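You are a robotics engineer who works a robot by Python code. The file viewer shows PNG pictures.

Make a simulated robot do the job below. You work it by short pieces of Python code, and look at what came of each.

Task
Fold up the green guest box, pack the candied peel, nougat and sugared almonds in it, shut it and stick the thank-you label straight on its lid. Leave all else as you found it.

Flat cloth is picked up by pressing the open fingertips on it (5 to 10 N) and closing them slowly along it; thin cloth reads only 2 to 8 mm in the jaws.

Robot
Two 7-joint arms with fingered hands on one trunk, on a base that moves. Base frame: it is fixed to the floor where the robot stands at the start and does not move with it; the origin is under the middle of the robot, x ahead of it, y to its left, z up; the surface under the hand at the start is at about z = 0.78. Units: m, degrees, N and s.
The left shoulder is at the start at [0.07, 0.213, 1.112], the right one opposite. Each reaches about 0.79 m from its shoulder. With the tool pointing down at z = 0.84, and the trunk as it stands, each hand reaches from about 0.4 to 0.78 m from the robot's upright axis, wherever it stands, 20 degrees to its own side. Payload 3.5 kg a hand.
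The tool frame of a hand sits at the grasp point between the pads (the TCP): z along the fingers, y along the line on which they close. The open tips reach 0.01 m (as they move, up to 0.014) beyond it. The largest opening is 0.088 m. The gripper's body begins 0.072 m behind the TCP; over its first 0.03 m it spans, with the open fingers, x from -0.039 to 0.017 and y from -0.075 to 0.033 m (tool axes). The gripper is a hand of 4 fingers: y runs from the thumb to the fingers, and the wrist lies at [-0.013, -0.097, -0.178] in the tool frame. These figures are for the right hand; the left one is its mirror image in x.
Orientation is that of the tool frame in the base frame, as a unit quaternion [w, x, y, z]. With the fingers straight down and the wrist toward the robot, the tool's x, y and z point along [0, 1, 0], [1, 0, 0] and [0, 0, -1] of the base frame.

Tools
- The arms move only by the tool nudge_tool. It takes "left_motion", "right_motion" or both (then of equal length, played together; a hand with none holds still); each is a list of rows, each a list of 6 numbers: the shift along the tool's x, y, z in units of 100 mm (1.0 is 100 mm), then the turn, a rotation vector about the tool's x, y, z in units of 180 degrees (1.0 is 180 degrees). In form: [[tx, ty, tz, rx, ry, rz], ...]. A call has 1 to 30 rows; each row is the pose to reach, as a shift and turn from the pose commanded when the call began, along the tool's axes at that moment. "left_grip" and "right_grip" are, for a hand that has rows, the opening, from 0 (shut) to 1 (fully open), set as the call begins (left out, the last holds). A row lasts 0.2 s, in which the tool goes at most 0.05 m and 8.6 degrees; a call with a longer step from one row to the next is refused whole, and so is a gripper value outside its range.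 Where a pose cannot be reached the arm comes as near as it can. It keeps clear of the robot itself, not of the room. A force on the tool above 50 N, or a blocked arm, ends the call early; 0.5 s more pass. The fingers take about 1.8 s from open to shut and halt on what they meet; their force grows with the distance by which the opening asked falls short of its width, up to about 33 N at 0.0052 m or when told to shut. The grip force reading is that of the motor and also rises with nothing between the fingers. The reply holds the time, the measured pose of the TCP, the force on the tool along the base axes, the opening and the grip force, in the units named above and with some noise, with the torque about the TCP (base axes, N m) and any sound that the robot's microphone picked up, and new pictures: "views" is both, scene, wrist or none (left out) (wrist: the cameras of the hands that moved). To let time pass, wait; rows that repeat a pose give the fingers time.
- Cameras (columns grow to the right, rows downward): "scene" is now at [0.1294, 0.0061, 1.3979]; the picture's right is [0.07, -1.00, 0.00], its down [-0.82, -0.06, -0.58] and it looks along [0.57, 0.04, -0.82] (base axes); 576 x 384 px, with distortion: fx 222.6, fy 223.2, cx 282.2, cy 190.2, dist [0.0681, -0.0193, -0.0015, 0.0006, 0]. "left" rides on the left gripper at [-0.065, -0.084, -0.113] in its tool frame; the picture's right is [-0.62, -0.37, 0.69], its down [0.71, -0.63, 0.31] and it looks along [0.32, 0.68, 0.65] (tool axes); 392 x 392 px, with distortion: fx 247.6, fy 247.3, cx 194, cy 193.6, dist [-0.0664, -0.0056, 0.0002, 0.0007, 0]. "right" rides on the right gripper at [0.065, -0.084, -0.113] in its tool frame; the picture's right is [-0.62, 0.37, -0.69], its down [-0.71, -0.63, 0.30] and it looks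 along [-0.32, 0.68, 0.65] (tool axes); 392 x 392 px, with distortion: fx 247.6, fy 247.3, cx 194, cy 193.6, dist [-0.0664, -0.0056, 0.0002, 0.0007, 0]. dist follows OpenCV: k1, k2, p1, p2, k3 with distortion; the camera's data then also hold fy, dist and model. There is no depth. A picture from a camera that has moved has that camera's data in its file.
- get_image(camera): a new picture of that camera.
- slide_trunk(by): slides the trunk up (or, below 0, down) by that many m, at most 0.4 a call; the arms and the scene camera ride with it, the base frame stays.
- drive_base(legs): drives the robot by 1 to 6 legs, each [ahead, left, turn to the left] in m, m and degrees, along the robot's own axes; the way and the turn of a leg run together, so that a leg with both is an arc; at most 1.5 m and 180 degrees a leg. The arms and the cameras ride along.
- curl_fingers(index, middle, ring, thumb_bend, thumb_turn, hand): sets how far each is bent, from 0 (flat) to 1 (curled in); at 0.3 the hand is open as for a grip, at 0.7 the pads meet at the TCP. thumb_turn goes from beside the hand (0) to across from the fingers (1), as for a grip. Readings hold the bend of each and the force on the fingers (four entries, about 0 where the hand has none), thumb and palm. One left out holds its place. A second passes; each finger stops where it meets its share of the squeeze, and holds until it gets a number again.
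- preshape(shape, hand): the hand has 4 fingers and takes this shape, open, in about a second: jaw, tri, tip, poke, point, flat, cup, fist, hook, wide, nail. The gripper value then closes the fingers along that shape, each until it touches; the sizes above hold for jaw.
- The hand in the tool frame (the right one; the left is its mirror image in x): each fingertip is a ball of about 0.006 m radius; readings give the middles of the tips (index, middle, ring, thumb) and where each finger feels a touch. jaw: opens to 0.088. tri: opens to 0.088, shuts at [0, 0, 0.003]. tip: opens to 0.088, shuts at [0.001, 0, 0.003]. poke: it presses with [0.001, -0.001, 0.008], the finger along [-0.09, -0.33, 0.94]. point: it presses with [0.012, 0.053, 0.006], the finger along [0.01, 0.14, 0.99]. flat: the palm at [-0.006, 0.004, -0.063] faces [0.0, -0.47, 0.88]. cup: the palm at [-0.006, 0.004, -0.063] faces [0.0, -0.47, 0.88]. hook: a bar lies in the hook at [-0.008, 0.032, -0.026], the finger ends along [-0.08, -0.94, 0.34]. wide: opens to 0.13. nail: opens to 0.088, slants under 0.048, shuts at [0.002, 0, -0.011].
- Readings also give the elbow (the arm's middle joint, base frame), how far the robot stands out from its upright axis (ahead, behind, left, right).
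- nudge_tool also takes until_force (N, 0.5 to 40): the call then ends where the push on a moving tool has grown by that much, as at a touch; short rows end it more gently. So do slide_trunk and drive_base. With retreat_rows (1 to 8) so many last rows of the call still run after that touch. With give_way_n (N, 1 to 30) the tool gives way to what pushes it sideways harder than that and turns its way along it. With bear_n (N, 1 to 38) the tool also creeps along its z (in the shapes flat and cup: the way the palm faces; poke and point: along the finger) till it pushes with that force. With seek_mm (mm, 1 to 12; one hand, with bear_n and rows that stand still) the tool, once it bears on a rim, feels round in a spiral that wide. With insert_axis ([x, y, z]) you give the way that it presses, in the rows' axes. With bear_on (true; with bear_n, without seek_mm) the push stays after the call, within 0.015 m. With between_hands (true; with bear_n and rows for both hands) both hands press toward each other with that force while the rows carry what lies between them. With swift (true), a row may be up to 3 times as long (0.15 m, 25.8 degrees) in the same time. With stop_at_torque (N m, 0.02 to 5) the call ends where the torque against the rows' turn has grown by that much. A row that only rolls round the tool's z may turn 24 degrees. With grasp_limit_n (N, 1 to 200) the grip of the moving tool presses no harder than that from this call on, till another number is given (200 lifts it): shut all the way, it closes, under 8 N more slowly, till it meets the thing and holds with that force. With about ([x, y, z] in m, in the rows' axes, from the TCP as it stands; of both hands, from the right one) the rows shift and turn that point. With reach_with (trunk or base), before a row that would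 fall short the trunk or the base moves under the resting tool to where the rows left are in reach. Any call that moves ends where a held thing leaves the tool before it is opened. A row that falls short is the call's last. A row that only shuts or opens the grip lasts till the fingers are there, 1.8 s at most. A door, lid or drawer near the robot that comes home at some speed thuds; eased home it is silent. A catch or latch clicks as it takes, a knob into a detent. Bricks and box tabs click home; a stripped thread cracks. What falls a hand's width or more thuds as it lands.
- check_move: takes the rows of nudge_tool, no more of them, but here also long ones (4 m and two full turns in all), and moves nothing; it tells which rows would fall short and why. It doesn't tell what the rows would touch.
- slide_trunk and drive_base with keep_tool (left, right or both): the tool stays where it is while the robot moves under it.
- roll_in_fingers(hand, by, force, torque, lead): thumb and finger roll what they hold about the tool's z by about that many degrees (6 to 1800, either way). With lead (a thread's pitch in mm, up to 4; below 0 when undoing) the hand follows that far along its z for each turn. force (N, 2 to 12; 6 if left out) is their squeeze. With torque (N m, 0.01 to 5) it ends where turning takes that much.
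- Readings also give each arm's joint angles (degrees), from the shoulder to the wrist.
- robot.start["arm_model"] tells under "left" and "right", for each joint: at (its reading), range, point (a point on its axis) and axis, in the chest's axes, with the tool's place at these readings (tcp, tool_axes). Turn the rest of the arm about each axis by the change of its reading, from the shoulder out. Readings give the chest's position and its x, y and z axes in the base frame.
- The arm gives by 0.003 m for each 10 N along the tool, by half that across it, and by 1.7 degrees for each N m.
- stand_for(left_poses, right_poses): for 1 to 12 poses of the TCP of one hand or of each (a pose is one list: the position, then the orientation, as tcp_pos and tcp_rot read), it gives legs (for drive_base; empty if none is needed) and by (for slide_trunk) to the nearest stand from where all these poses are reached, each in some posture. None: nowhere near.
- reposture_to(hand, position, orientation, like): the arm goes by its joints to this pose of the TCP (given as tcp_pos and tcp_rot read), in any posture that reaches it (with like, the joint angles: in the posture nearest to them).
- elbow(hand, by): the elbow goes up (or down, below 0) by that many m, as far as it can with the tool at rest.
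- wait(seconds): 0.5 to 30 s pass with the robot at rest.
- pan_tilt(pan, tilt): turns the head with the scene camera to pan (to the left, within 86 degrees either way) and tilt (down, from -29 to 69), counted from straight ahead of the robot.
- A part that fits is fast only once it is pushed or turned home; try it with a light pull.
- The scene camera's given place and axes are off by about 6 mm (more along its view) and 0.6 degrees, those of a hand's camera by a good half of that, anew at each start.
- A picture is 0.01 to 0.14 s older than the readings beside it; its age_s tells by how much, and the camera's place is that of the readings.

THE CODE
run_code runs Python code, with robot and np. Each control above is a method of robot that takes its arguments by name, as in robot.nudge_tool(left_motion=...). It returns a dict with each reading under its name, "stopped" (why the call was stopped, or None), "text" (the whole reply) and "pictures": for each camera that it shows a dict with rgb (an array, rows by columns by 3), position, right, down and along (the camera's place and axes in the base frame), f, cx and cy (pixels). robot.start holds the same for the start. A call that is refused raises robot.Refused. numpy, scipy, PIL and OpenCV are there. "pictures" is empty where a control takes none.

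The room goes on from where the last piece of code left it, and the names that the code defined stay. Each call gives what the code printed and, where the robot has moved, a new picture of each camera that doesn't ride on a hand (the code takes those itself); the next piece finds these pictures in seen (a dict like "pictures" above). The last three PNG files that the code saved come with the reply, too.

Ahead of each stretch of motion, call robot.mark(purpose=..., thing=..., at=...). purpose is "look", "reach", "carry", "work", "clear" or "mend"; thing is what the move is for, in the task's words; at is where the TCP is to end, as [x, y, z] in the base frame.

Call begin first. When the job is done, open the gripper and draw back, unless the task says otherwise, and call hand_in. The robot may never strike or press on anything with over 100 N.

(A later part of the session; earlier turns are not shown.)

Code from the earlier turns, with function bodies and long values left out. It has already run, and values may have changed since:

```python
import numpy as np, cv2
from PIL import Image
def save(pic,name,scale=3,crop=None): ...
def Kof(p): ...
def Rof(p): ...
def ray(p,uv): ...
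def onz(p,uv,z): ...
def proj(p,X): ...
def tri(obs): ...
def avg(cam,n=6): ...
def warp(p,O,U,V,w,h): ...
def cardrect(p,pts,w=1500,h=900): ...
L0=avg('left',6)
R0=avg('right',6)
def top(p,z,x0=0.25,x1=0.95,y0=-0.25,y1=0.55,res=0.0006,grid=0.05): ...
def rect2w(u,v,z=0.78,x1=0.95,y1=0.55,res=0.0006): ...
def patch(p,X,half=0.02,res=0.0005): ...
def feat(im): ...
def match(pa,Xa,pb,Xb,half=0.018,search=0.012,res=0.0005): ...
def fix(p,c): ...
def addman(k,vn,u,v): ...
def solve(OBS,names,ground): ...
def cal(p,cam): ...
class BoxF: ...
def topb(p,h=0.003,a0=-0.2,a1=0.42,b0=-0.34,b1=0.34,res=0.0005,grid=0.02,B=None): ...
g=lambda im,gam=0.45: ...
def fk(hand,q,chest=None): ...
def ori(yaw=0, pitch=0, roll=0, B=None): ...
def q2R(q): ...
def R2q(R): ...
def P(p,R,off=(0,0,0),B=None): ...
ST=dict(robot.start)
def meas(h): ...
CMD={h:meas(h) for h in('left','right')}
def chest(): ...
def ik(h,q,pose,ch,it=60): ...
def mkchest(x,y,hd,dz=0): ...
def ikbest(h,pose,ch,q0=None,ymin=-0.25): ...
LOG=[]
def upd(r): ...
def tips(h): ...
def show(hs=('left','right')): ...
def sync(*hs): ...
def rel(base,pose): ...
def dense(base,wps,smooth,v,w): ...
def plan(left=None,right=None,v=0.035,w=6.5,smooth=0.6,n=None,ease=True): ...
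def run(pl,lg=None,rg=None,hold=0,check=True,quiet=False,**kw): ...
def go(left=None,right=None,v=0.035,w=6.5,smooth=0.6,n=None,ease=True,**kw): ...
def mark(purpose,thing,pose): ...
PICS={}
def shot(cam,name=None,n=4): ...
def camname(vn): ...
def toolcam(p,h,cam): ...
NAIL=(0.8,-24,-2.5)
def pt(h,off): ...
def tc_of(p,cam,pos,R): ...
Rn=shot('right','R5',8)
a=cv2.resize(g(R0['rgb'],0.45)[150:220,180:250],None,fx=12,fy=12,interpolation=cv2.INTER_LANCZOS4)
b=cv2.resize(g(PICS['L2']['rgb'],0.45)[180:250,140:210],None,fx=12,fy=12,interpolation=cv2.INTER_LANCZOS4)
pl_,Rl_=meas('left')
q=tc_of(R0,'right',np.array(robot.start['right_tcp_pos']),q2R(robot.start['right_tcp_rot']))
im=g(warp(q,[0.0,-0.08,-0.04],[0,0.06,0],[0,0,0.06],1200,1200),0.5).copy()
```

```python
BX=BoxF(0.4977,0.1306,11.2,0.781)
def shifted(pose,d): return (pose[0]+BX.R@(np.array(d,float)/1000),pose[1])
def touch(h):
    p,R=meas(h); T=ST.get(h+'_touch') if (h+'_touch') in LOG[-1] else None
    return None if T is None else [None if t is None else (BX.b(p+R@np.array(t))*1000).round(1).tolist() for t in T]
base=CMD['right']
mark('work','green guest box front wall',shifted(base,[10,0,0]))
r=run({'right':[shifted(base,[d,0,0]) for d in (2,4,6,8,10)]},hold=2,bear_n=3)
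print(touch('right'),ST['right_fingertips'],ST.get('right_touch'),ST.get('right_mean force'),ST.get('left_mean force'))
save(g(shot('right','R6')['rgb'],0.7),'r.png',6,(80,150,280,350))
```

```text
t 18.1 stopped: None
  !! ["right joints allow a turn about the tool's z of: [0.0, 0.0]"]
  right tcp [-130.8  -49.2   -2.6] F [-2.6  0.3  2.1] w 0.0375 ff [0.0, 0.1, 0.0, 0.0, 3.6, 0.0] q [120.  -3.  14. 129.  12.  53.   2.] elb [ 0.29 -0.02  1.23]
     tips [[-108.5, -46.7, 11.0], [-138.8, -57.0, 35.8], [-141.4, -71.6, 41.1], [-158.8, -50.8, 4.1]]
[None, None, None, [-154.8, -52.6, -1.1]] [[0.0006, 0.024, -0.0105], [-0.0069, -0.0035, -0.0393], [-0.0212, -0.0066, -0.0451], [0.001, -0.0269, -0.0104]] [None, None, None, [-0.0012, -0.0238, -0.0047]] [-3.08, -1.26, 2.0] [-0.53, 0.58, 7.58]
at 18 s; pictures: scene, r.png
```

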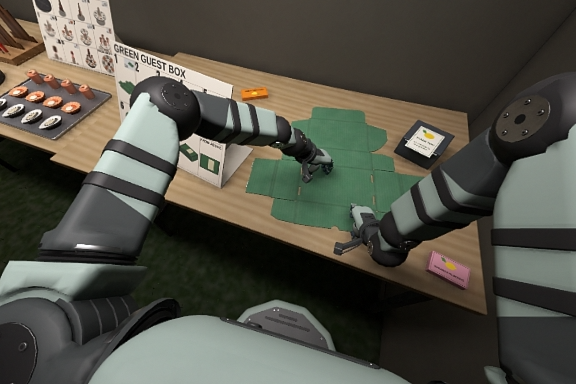

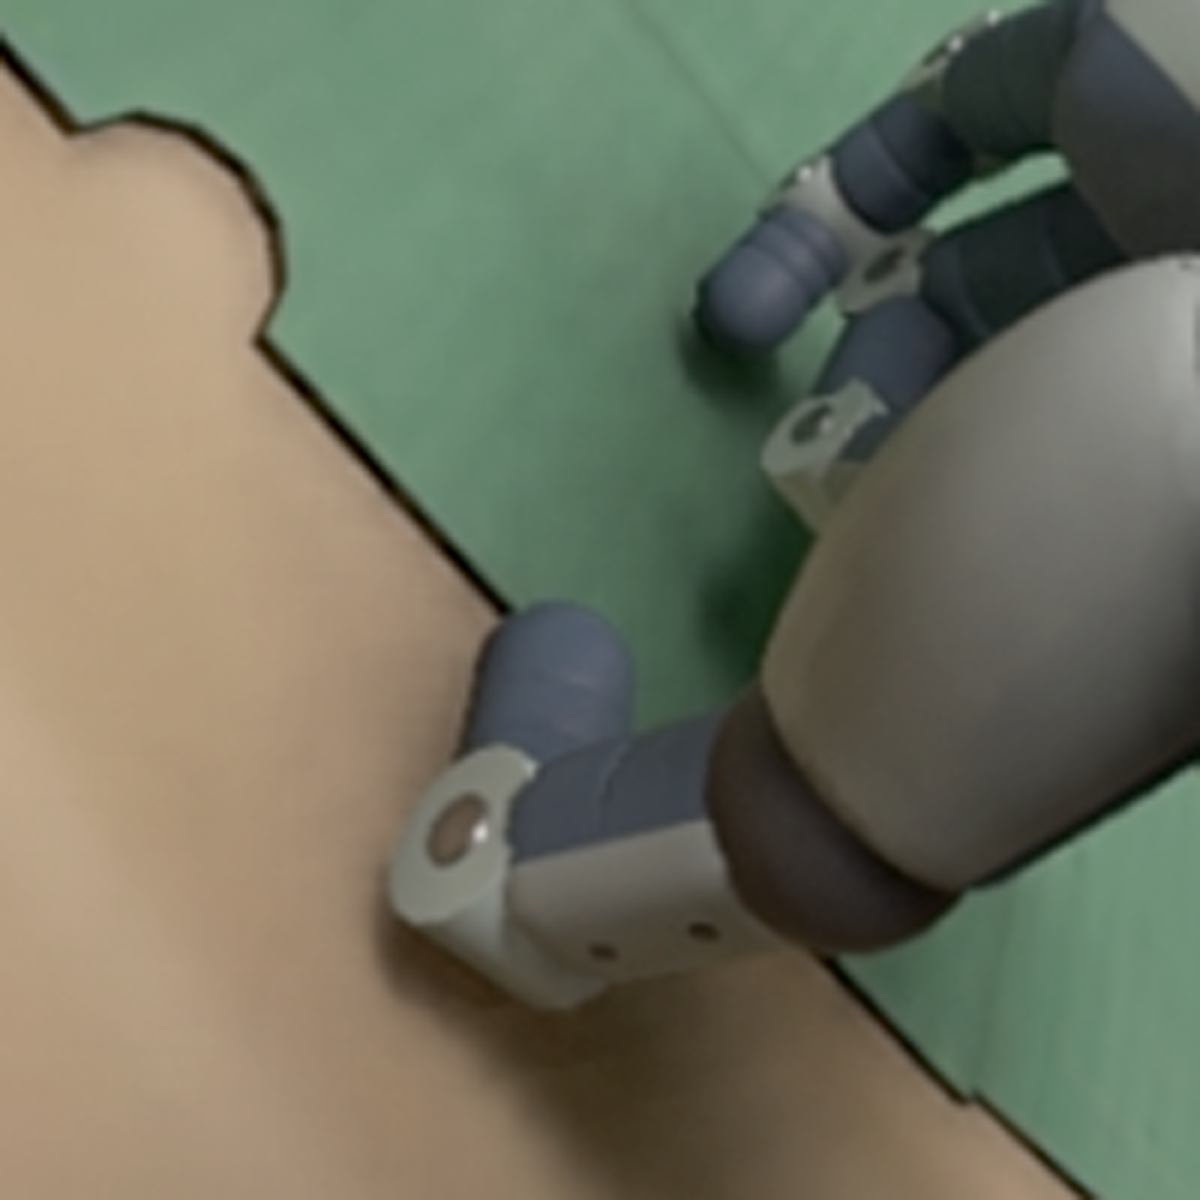

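```python
base=CMD['right']; E0=base
def arcd(th,pre=1.0,R=78): t=np.radians(th); return [R*(1-np.cos(t))+pre,0,R*np.sin(t)]
mark('work','green guest box front wall',shifted(base,arcd(16)))
r=run({'right':[shifted(base,arcd(t,p)) for t,p in ((0.3,0.7),(1.2,1),(2.5,1),(4.5,1),(7,1),(10,1),(13,1),(16,1))]},hold=2)
print(touch('right'),ST['right_fingertips'],ST.get('right_mean force'),ST.get('left_mean force'))
save(g(shot('right','R7')['rgb'],0.7),'r.png',3)
```

```text
t 20.4 stopped: None
  !! ["right joints allow a turn about the tool's z of: [0.0, 0.0]"]
  right tcp [-126.6  -47.4   17.9] F [-0.2  0.4 -0.2] w 0.037 ff [0.1, 0.1, 0.0, 0.0, 0.0, 0.1] q [124.  -3.  15. 131.  12.  51.   3.] elb [ 0.28 -0.03  1.26]
     tips [[-104.4, -44.9, 31.6], [-134.8, -55.3, 56.3], [-137.3, -69.9, 61.6], [-153.3, -49.1, 25.7]]
None [[0.0006, 0.024, -0.0105], [-0.0069, -0.0035, -0.0393], [-0.0212, -0.0066, -0.0451], [0.0007, -0.0254, -0.0114]] [-0.29, -0.12, 0.09] [1.35, -0.3, 6.94]
at 20 s; pictures: scene, r.png
```

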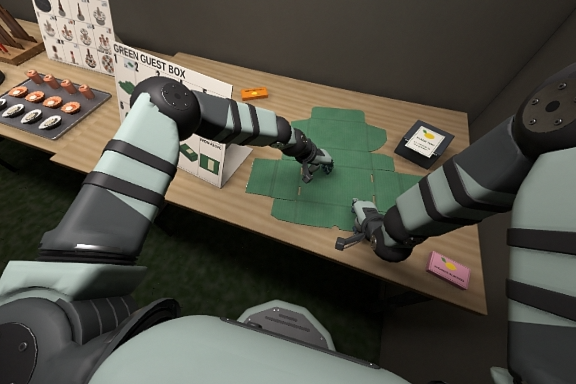

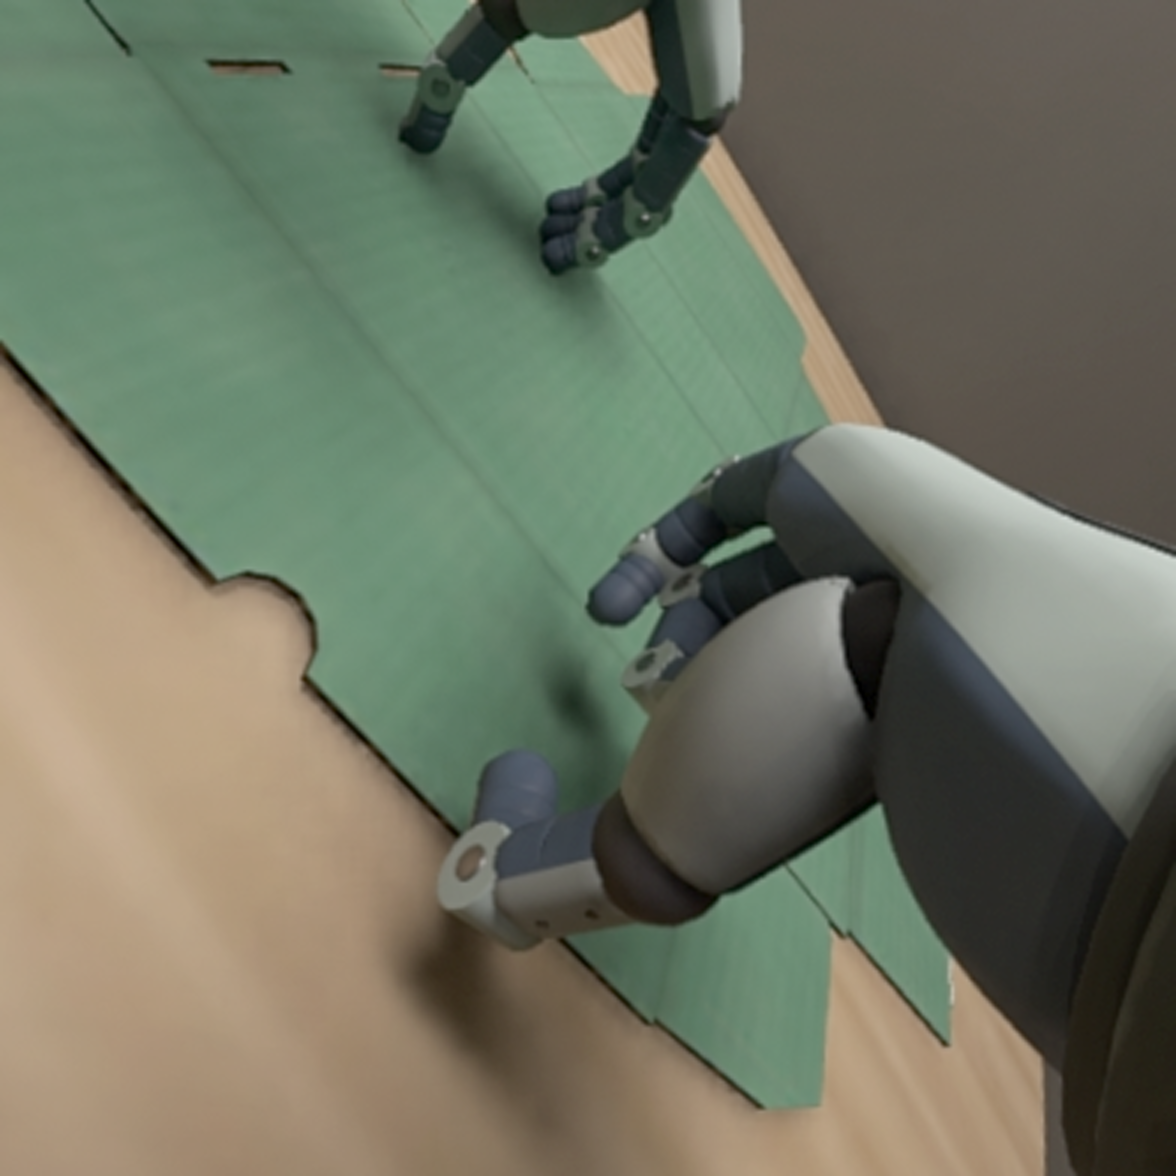

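```python
ims=[topb(g_(n),0.002,-0.175,-0.06,-0.12,0.12,0.0002,0.01) for g_,n in [(lambda n:cal(PICS[n],'right'),n) for n in('R5','R7')]]
Image.fromarray(np.vstack(ims)).save('t0.png')
ims=[topb(cal(PICS[n],'right'),0.002,-0.175,-0.135,-0.04,0.04,0.0001,0.005) for n in('R2','R5','R6','R7')]
Image.fromarray(np.vstack([np.hstack(ims[:2]),np.hstack(ims[2:])])).save('t1.png')
```

```text
at 20 s; pictures: t0.png, t1.png
```

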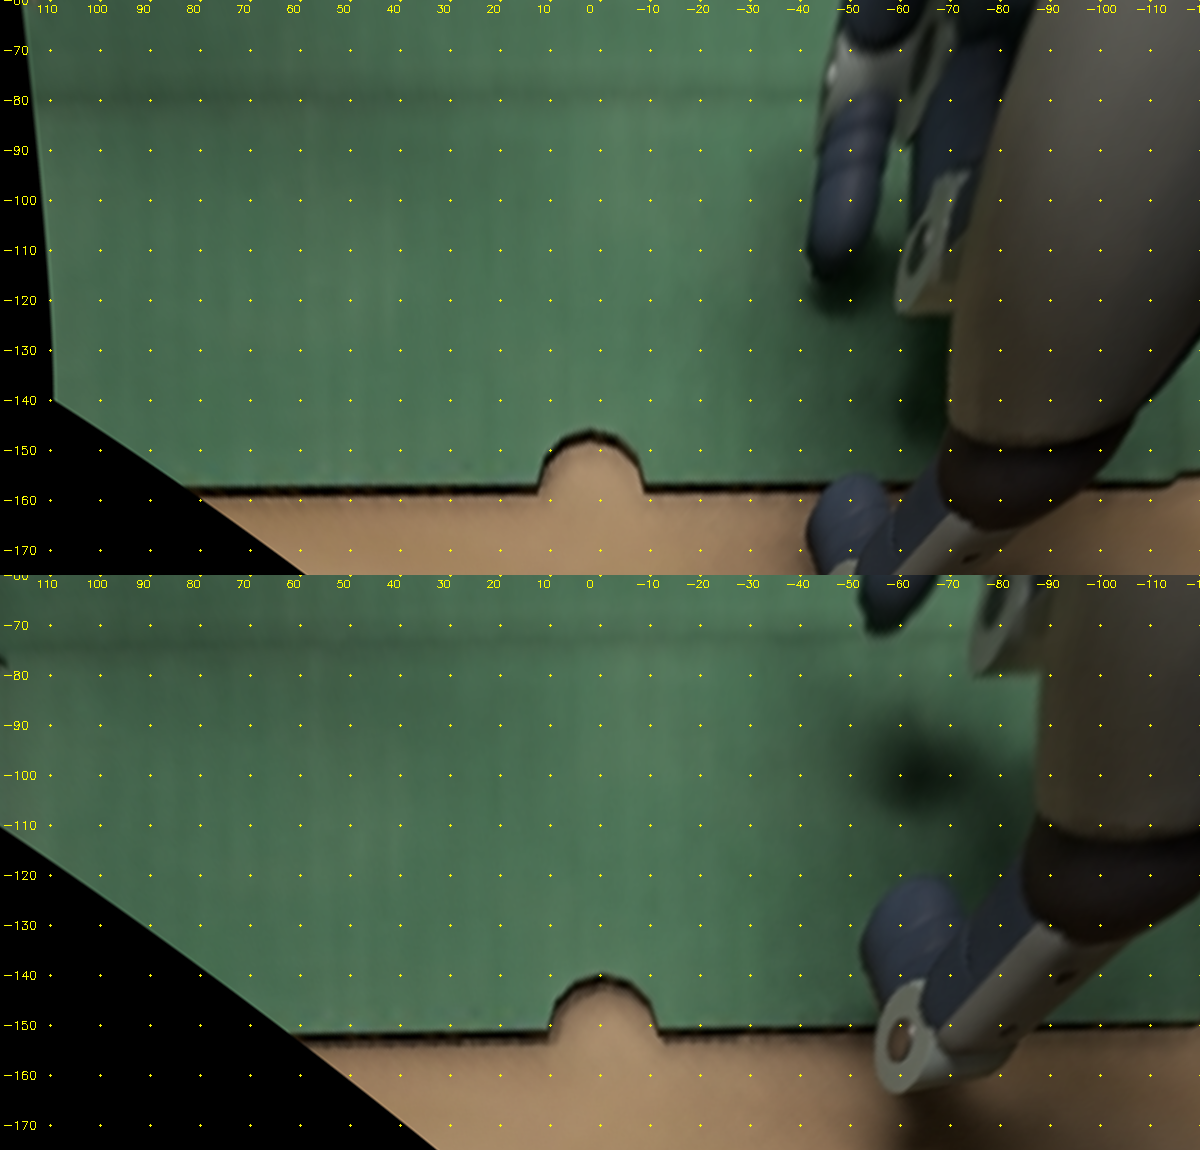

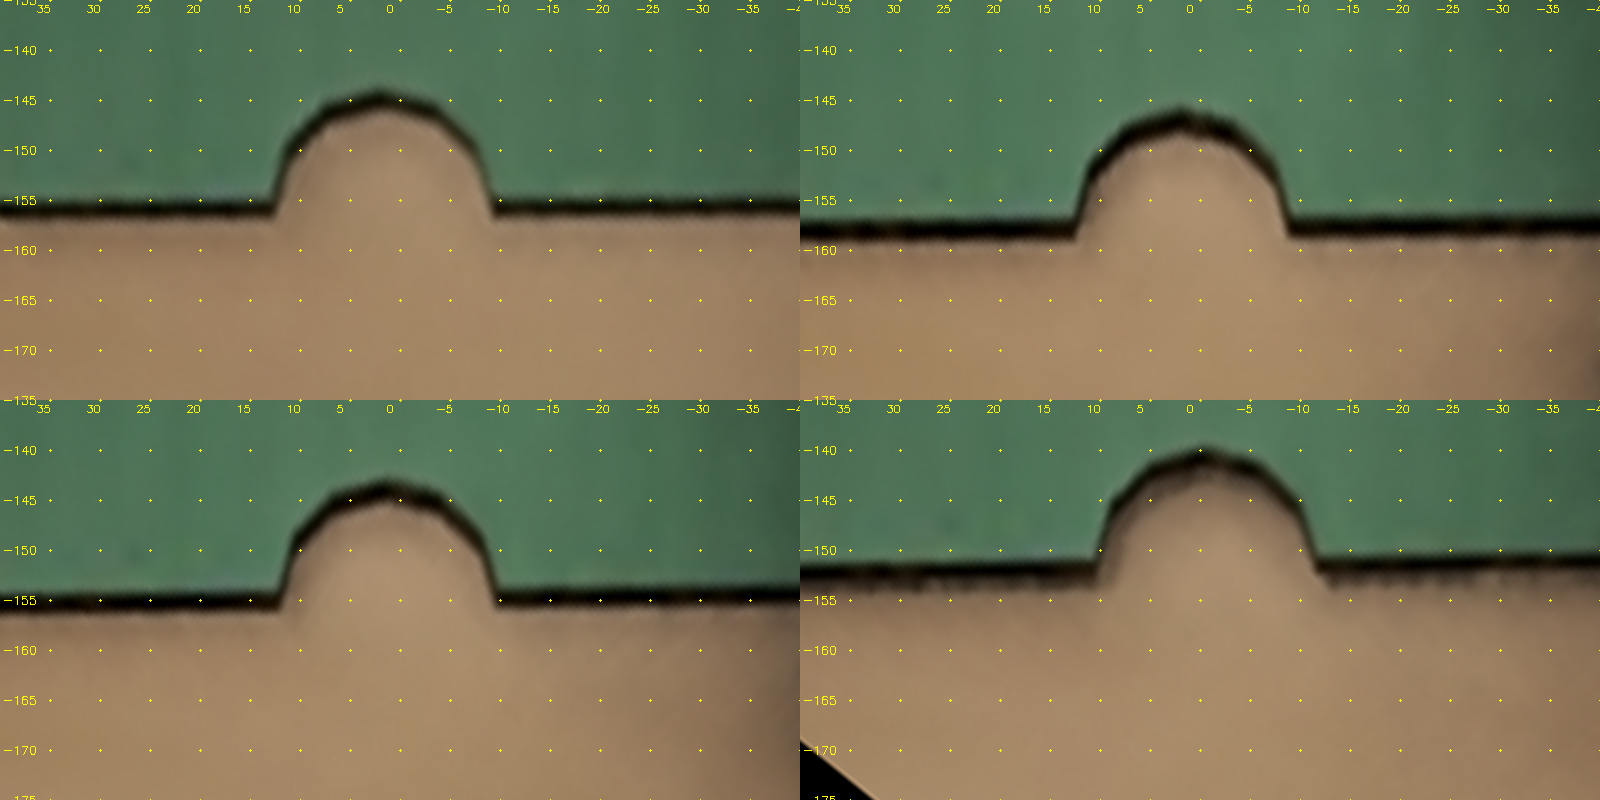

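```python
BX=BoxF(*(BX.w([0.004,0.0005,0])[:2]),11.9,0.781)
NAIL=(0.8,-23,-5.2)
Rl=ori(-68,0); Lh=P([22,42,15],Rl)
Rf=ori(2,12)
mark('mend','green guest box floor',Lh)
r=go(left=[shifted(CMD['left'],[0,0,12]),P([22,42,26],Rl),Lh],right=[P([-166,-66,14],Rf,NAIL),P([-163,-68,3],Rf,NAIL)],lg=1.0,n=7,smooth=0.3)
r=run({'left':[CMD['left']]*5},bear_n=14,bear_on=True)
print(touch('left'),ST['left_fingertips'],ST.get('left_touch'))
mark('mend','green guest box front wall',P([-163,-68,0],Rf,NAIL))
r=run({'right':[CMD['right']]*5},bear_n=2.5)
print(touch('right'),ST['right_fingertips'],ST.get('right_touch'),ST.get('right_mean force'),ST.get('left_mean force'),pt('right',NAIL))
Image.fromarray(topb(cal(shot('right','R8'),'right'),0.002,-0.18,-0.06,-0.14,0.12,0.0002,0.01)).save('t0.png')
```

```text
t 22.2 stopped: None
  !! ["left joints allow a turn about the tool's z of: [40.0, -100.0]", "right joints allow a turn about the tool's z of: [0.0, 0.0]"]
  left tcp [23.1 42.7 12.9] F [-0.3  0.3  2.6] w 0.0821 ff [0.0, 1.7, 0.0, 0.0, 0.1, 0.0] q [100.   8.  43.  71.  10. -16. -71.] elb [0.27 0.4  1.15]
     tips [[36.3, -3.2, 10.5], [50.4, -0.8, 9.4], [63.9, 3.8, 12.4], [3.4, 90.5, 11.8]]
  right tcp [-139.1  -65.2    2.8] F [-1.3  0.7 -0.6] w 0.037 ff [0.0, 0.0, 0.0, 0.0, 0.0, 0.0] q [118.  -3.  12. 132.  13.  62.   5.] elb [ 0.29 -0.03  1.23]
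     tips [[-117.9, -63.9, 18.2], [-150.6, -72.5, 40.5], [-154.3, -86.9, 45.5], [-166.3, -65.4, 8.5]]
t 23.7 stopped: None
  !! ["left joints allow a turn about the tool's z of: [40.0, -100.0]"]
  left tcp [23.8 42.9  9.4] F [-2.   3.6 14.1] w 0.0803 ff [0.0, 13.9, 0.0, 0.1, 1.0, 0.1] q [100.   8.  43.  70.   9. -15. -72.] elb [0.27 0.4  1.14]
     tips [[37.0, -3.0, 8.2], [51.1, 1.7, 8.0], [64.6, 4.0, 10.3], [5.0, 89.3, 7.5]]
[None, [50.9, -1.2, 1.7], None, [4.8, 90.2, 2.1]] [[-0.0051, 0.0475, 0.0024], [0.0098, 0.0484, 0.0027], [0.0231, 0.0514, 0.0006], [0.0, -0.0501, 0.0006]] [None, [0.0084, 0.0509, 0.009], None, [0.0001, -0.0511, 0.006]]
t 25.4 stopped: None
  !! ["right joints allow a turn about the tool's z of: [0.0, 0.0]"]
  right tcp [-139.   -66.2   -0.6] F [0.9 1.3 1.6] w 0.0372 ff [0.0, 0.0, 0.0, 0.1, 1.3, 0.0] q [118.  -3.  11. 131.  12.  62.   4.] elb [ 0.3  -0.02  1.23]
     tips [[-117.8, -64.9, 14.8], [-150.5, -73.5, 37.1], [-154.3, -88.0, 42.1], [-166.2, -66.5, 5.1]]
[None, None, None, [-166.5, -69.1, -2.1]] [[0.0006, 0.024, -0.0105], [-0.0069, -0.0035, -0.0393], [-0.0212, -0.0066, -0.0451], [0.0007, -0.0254, -0.0114]] [None, None, None, [-0.0019, -0.0273, -0.0044]] [0.12, 0.11, 0.18] [-4.24, 3.55, 15.07] [-162.6  -66.3   -0.4]
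at 26 s; pictures: scene, t0.png
```

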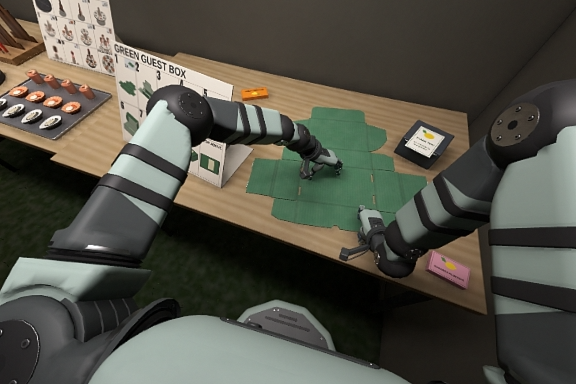

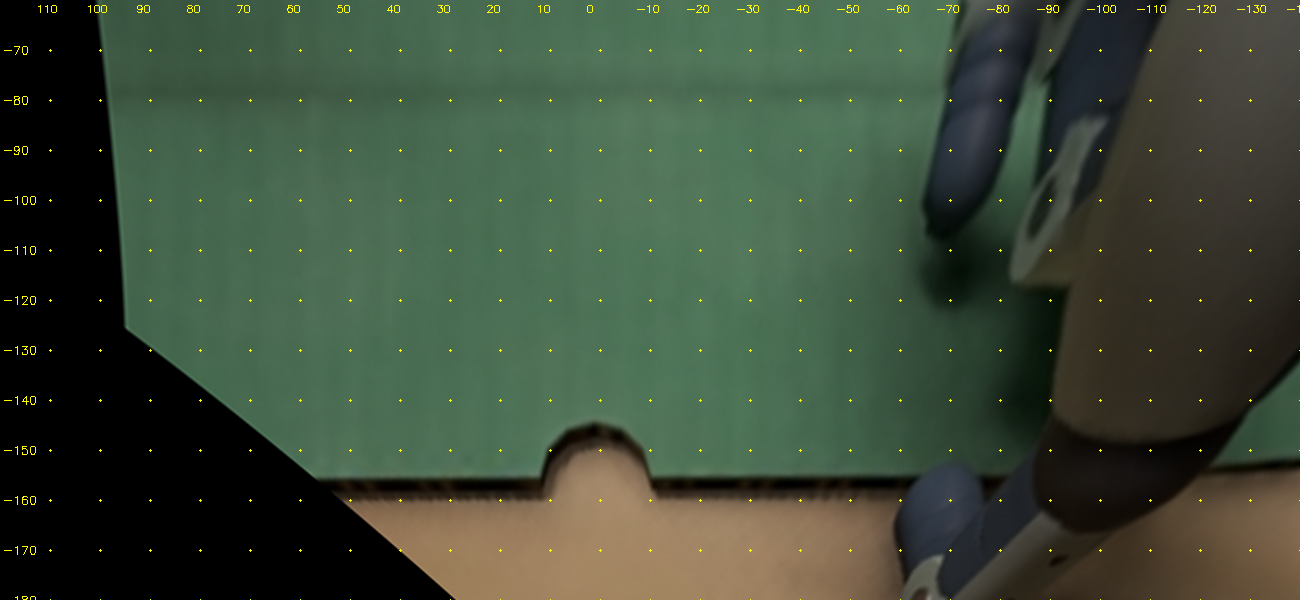

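```python
base=CMD['right']
mark('work','green guest box front wall',shifted(base,[11,0,0]))
r=run({'right':[shifted(base,[d,0,0]) for d in (2.5,5,7,9,11)]},hold=2,bear_n=2.5)
print(touch('right'),ST['right_fingertips'],ST.get('right_touch'),ST.get('right_mean force'),ST.get('left_mean force'),ST['left_finger forces'])
Image.fromarray(topb(cal(shot('right','R9'),'right'),0.002,-0.18,-0.06,-0.14,0.12,0.0002,0.01)).save('t0.png')
```

```text
t 28.2 stopped: None
  !! ["right joints allow a turn about the tool's z of: [0.0, 0.0]"]
  right tcp [-129.1  -66.7    0.3] F [-6.7 -0.7  1.2] w 0.0377 ff [0.0, 0.1, 0.1, 0.1, 9.4, 0.1] q [118.  -3.  11. 129.  10.  60.   3.] elb [ 0.29 -0.03  1.23]
     tips [[-107.8, -65.3, 15.5], [-140.3, -74.0, 38.0], [-144.0, -88.5, 43.1], [-156.6, -67.7, 5.4]]
[None, None, None, [-152.7, -66.8, 2.0]] [[0.0006, 0.024, -0.0105], [-0.0069, -0.0035, -0.0393], [-0.0212, -0.0066, -0.0451], [0.0, -0.0259, -0.0107]] [None, None, None, [0.0008, -0.0228, -0.0066]] [-5.57, -2.29, 1.2] [0.03, 1.0, 13.6] [0.2, 11.3, 0.1, 0.0, 2.2, 0.0]
at 29 s; pictures: scene, t0.png
```

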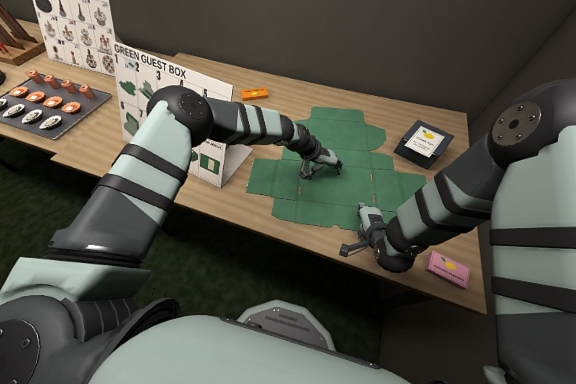

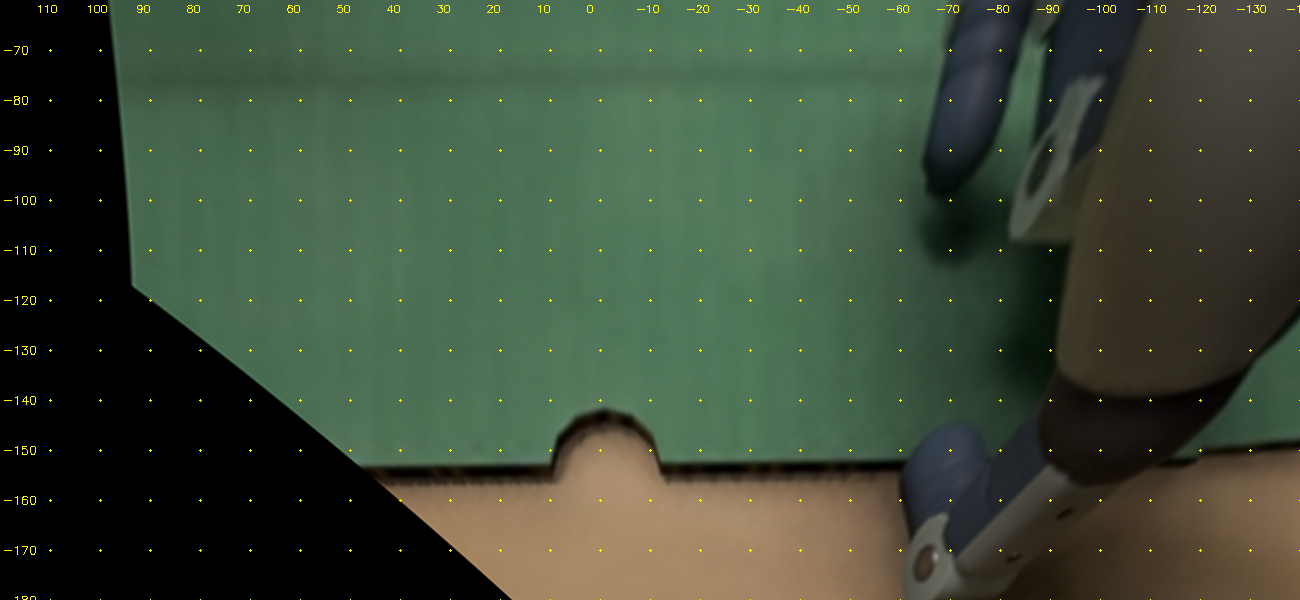

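```python
base=CMD['right']; E0=base
mark('work','green guest box front wall',shifted(base,arcd(20)))
r=run({'right':[shifted(base,arcd(t,p)) for t,p in ((0.7,0),(2,0),(4,0),(7,0),(11,0),(15.5,0),(20,0))]},hold=2)
print(touch('right'),ST['right_fingertips'],ST.get('right_mean force'),ST.get('left_mean force'))
save(g(shot('right','R10')['rgb'],0.7),'r.png',3)
```

```text
t 31.1 stopped: None
  !! ["right joints allow a turn about the tool's z of: [0.0, 0.0]"]
  right tcp [-125.4  -67.9   25.7] F [-6.  -2.2 -1.6] w 0.0367 ff [0.0, 0.0, 0.0, 0.1, 8.5, 0.1] q [124.  -2.  12. 132.  11.  56.   3.] elb [ 0.28 -0.03  1.25]
     tips [[-104.2, -66.4, 41.0], [-136.7, -75.2, 63.4], [-140.4, -89.6, 68.5], [-152.0, -65.8, 31.8]]
[None, None, None, [-147.9, -64.0, 27.5]] [[0.0006, 0.024, -0.0105], [-0.0069, -0.0035, -0.0393], [-0.0212, -0.0066, -0.0451], [0.0031, -0.0246, -0.0115]] [-5.57, -4.1, -2.01] [1.89, 1.23, 14.43]
at 32 s; pictures: scene, r.png
```

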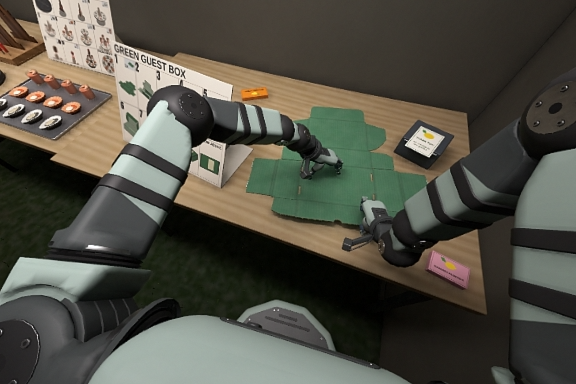

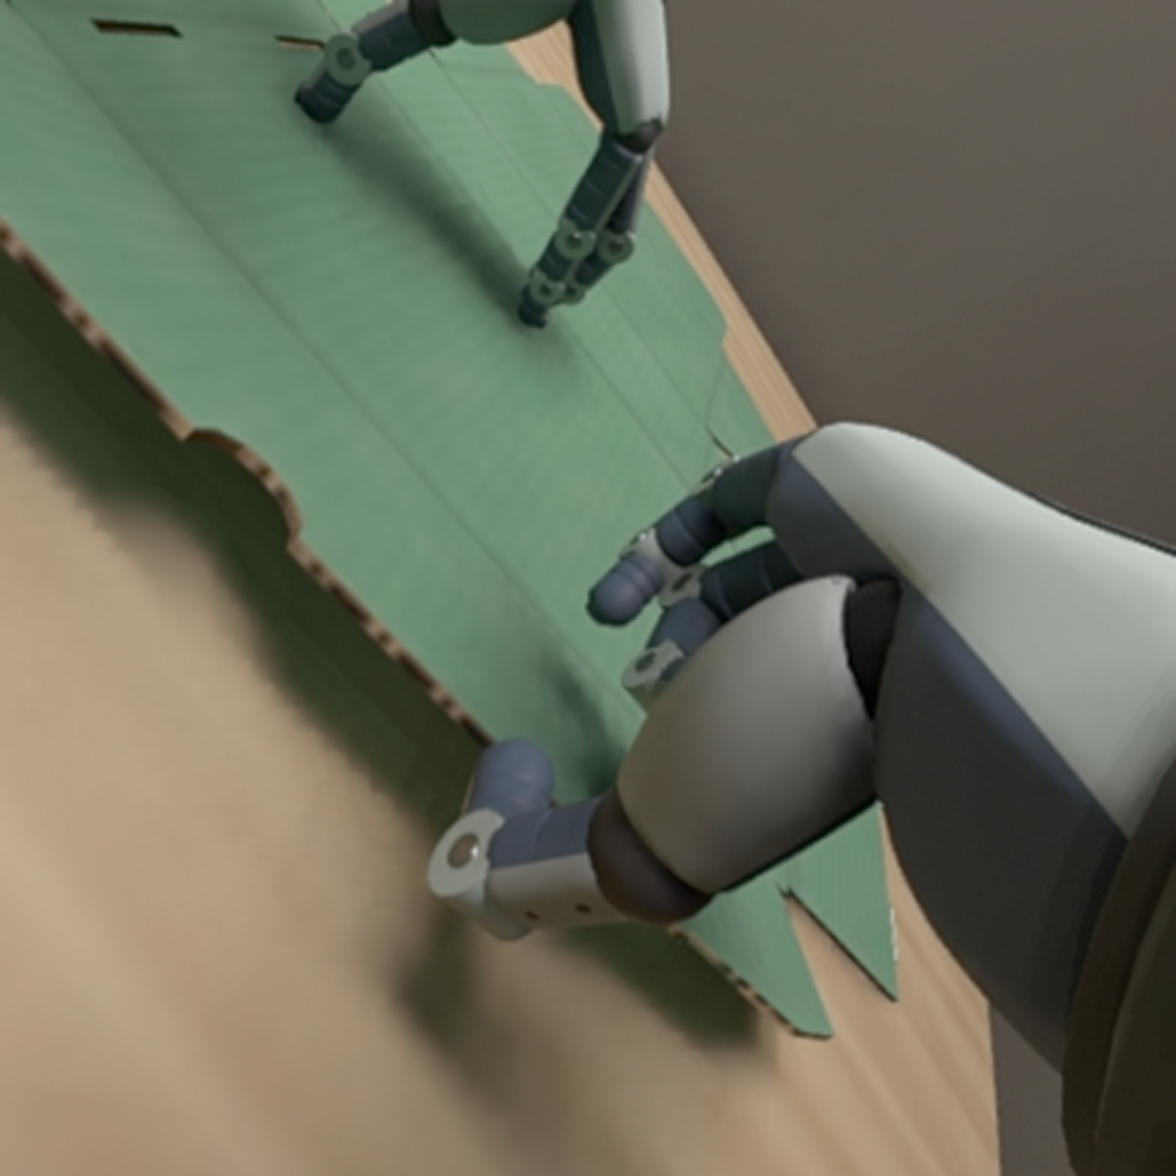

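```python
def cpt(h,off): p,R=CMD[h]; return BX.b(p+R@np.array(off)/1000)*1000
n0=cpt('right',NAIL); print(n0)
d0=np.array(arcd(20,0))
rows=[P(n0+np.array(arcd(t,0))-d0+[0,1.0*(t-20)/30,0],ori(2,12-(t-20)*0.5),NAIL) for t in (24,30,37,44,50)]
mark('work','green guest box front wall',rows[-1])
r=run({'right':rows},hold=2)
print(touch('right'),ST['right_fingertips'],ST.get('right_mean force'),ST.get('left_mean force'),ST['left_finger forces'])
save(g(shot('right','R11')['rgb'],0.7),'r.png',3)
```

```text
[-147.93948823  -66.77392474   27.30617741]
t 33.6 stopped: None
  !! ["right joints allow a turn about the tool's z of: [70.0, -210.0]"]
  right tcp [-101.8  -65.7   54.4] F [-3.2 -1.9 -2.1] w 0.0364 ff [0.0, 0.0, 0.1, 0.0, 6.3, 0.1] q [134.  -0.  13. 123.   9.  23.  -0.] elb [ 0.25 -0.04  1.3 ]
     tips [[-77.3, -64.3, 63.7], [-103.1, -72.6, 93.8], [-105.5, -87.0, 99.8], [-126.5, -64.2, 66.6]]
[None, None, None, [-122.4, -67.7, 60.2]] [[0.0006, 0.024, -0.0105], [-0.0069, -0.0035, -0.0393], [-0.0212, -0.0066, -0.0451], [0.0022, -0.0253, -0.011]] [-3.61, -2.42, -1.81] [3.26, -0.72, 14.24] [0.0, 10.9, 0.1, 0.1, 3.7, 0.0]
at 34 s; pictures: scene, r.png
```

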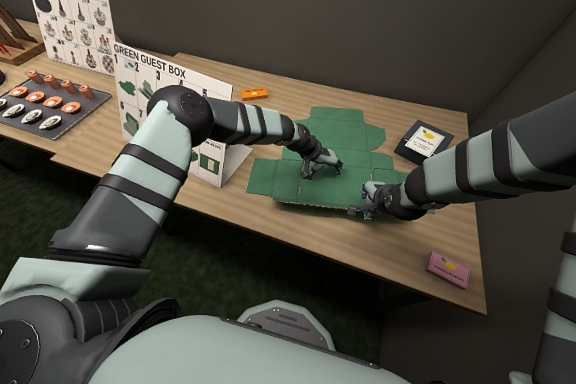

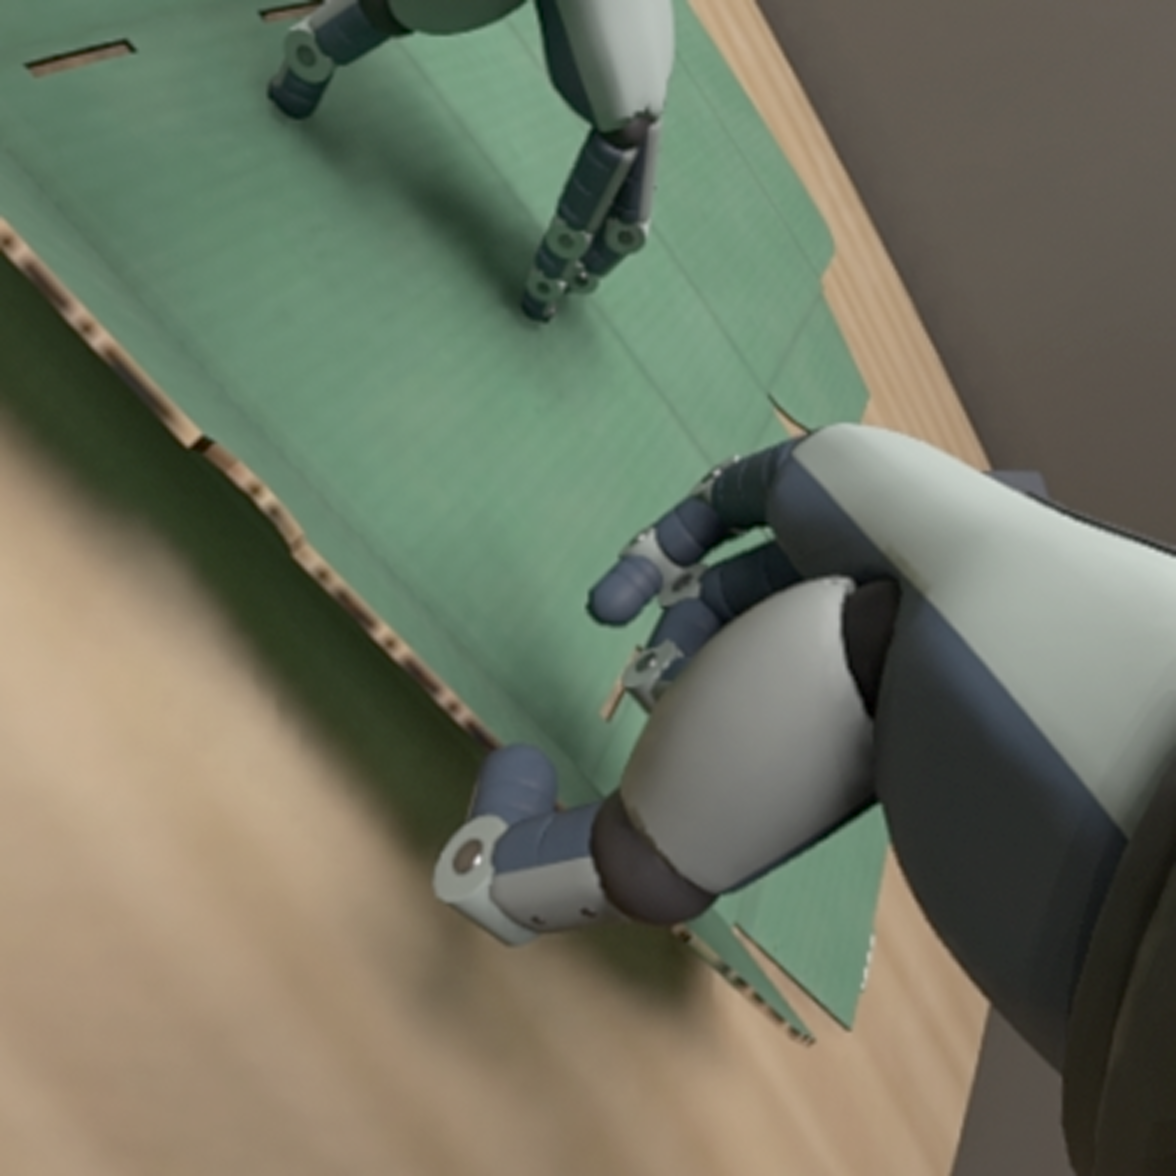

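```python
TH=(0.7,-25.4,-11.4)
HA=-74.0
def pol(th,r,b,ha=None,hz=1.5): t=np.radians(th); return [(HA if ha is None else ha)-r*np.cos(t),b,hz+r*np.sin(t)]
c=cpt('right',TH); print(c,np.degrees(np.arctan2(c[2]-1.5,HA-c[0])),np.hypot(c[2]-1.5,HA-c[0]))
rows=[P(pol(t,r_,-66),ori(2,p),TH) for t,r_,p in ((46,83.5,-2),(37,84,0),(27,85,1),(18,85,2))]
mark('work','green guest box front wall',rows[-1])
r=run({'right':rows})
print(touch('right'),ST.get('left_ft_force'))
S=shot('scene','S5',6); R_=shot('right','R12')
save(g(R_['rgb'],0.7),'r.png',3); save(S,'s.png',6,(220,110,460,290))
```

```text
[-126.84837303  -65.94618353   66.6971822 ] 50.97202092723624 83.92629563319976
t 35.8 stopped: None
  !! ["right joints allow a turn about the tool's z of: [220.0, -180.0]"]
  right tcp [-126.9  -65.    17.5] F [-2.3 -0.1  1.4] w 0.0371 ff [0.1, 0.0, 0.1, 0.1, 1.5, 0.0] q [127.  -1.  12. 128.   9.  40.   1.] elb [ 0.28 -0.04  1.27]
     tips [[-103.3, -63.6, 29.0], [-131.7, -72.1, 56.6], [-134.5, -86.5, 62.3], [-151.7, -62.9, 29.0]]
[None, None, None, [-146.7, -62.1, 26.8]] [3.8, -0.1, 14.2]
at 37 s; pictures: scene, r.png, s.png
```

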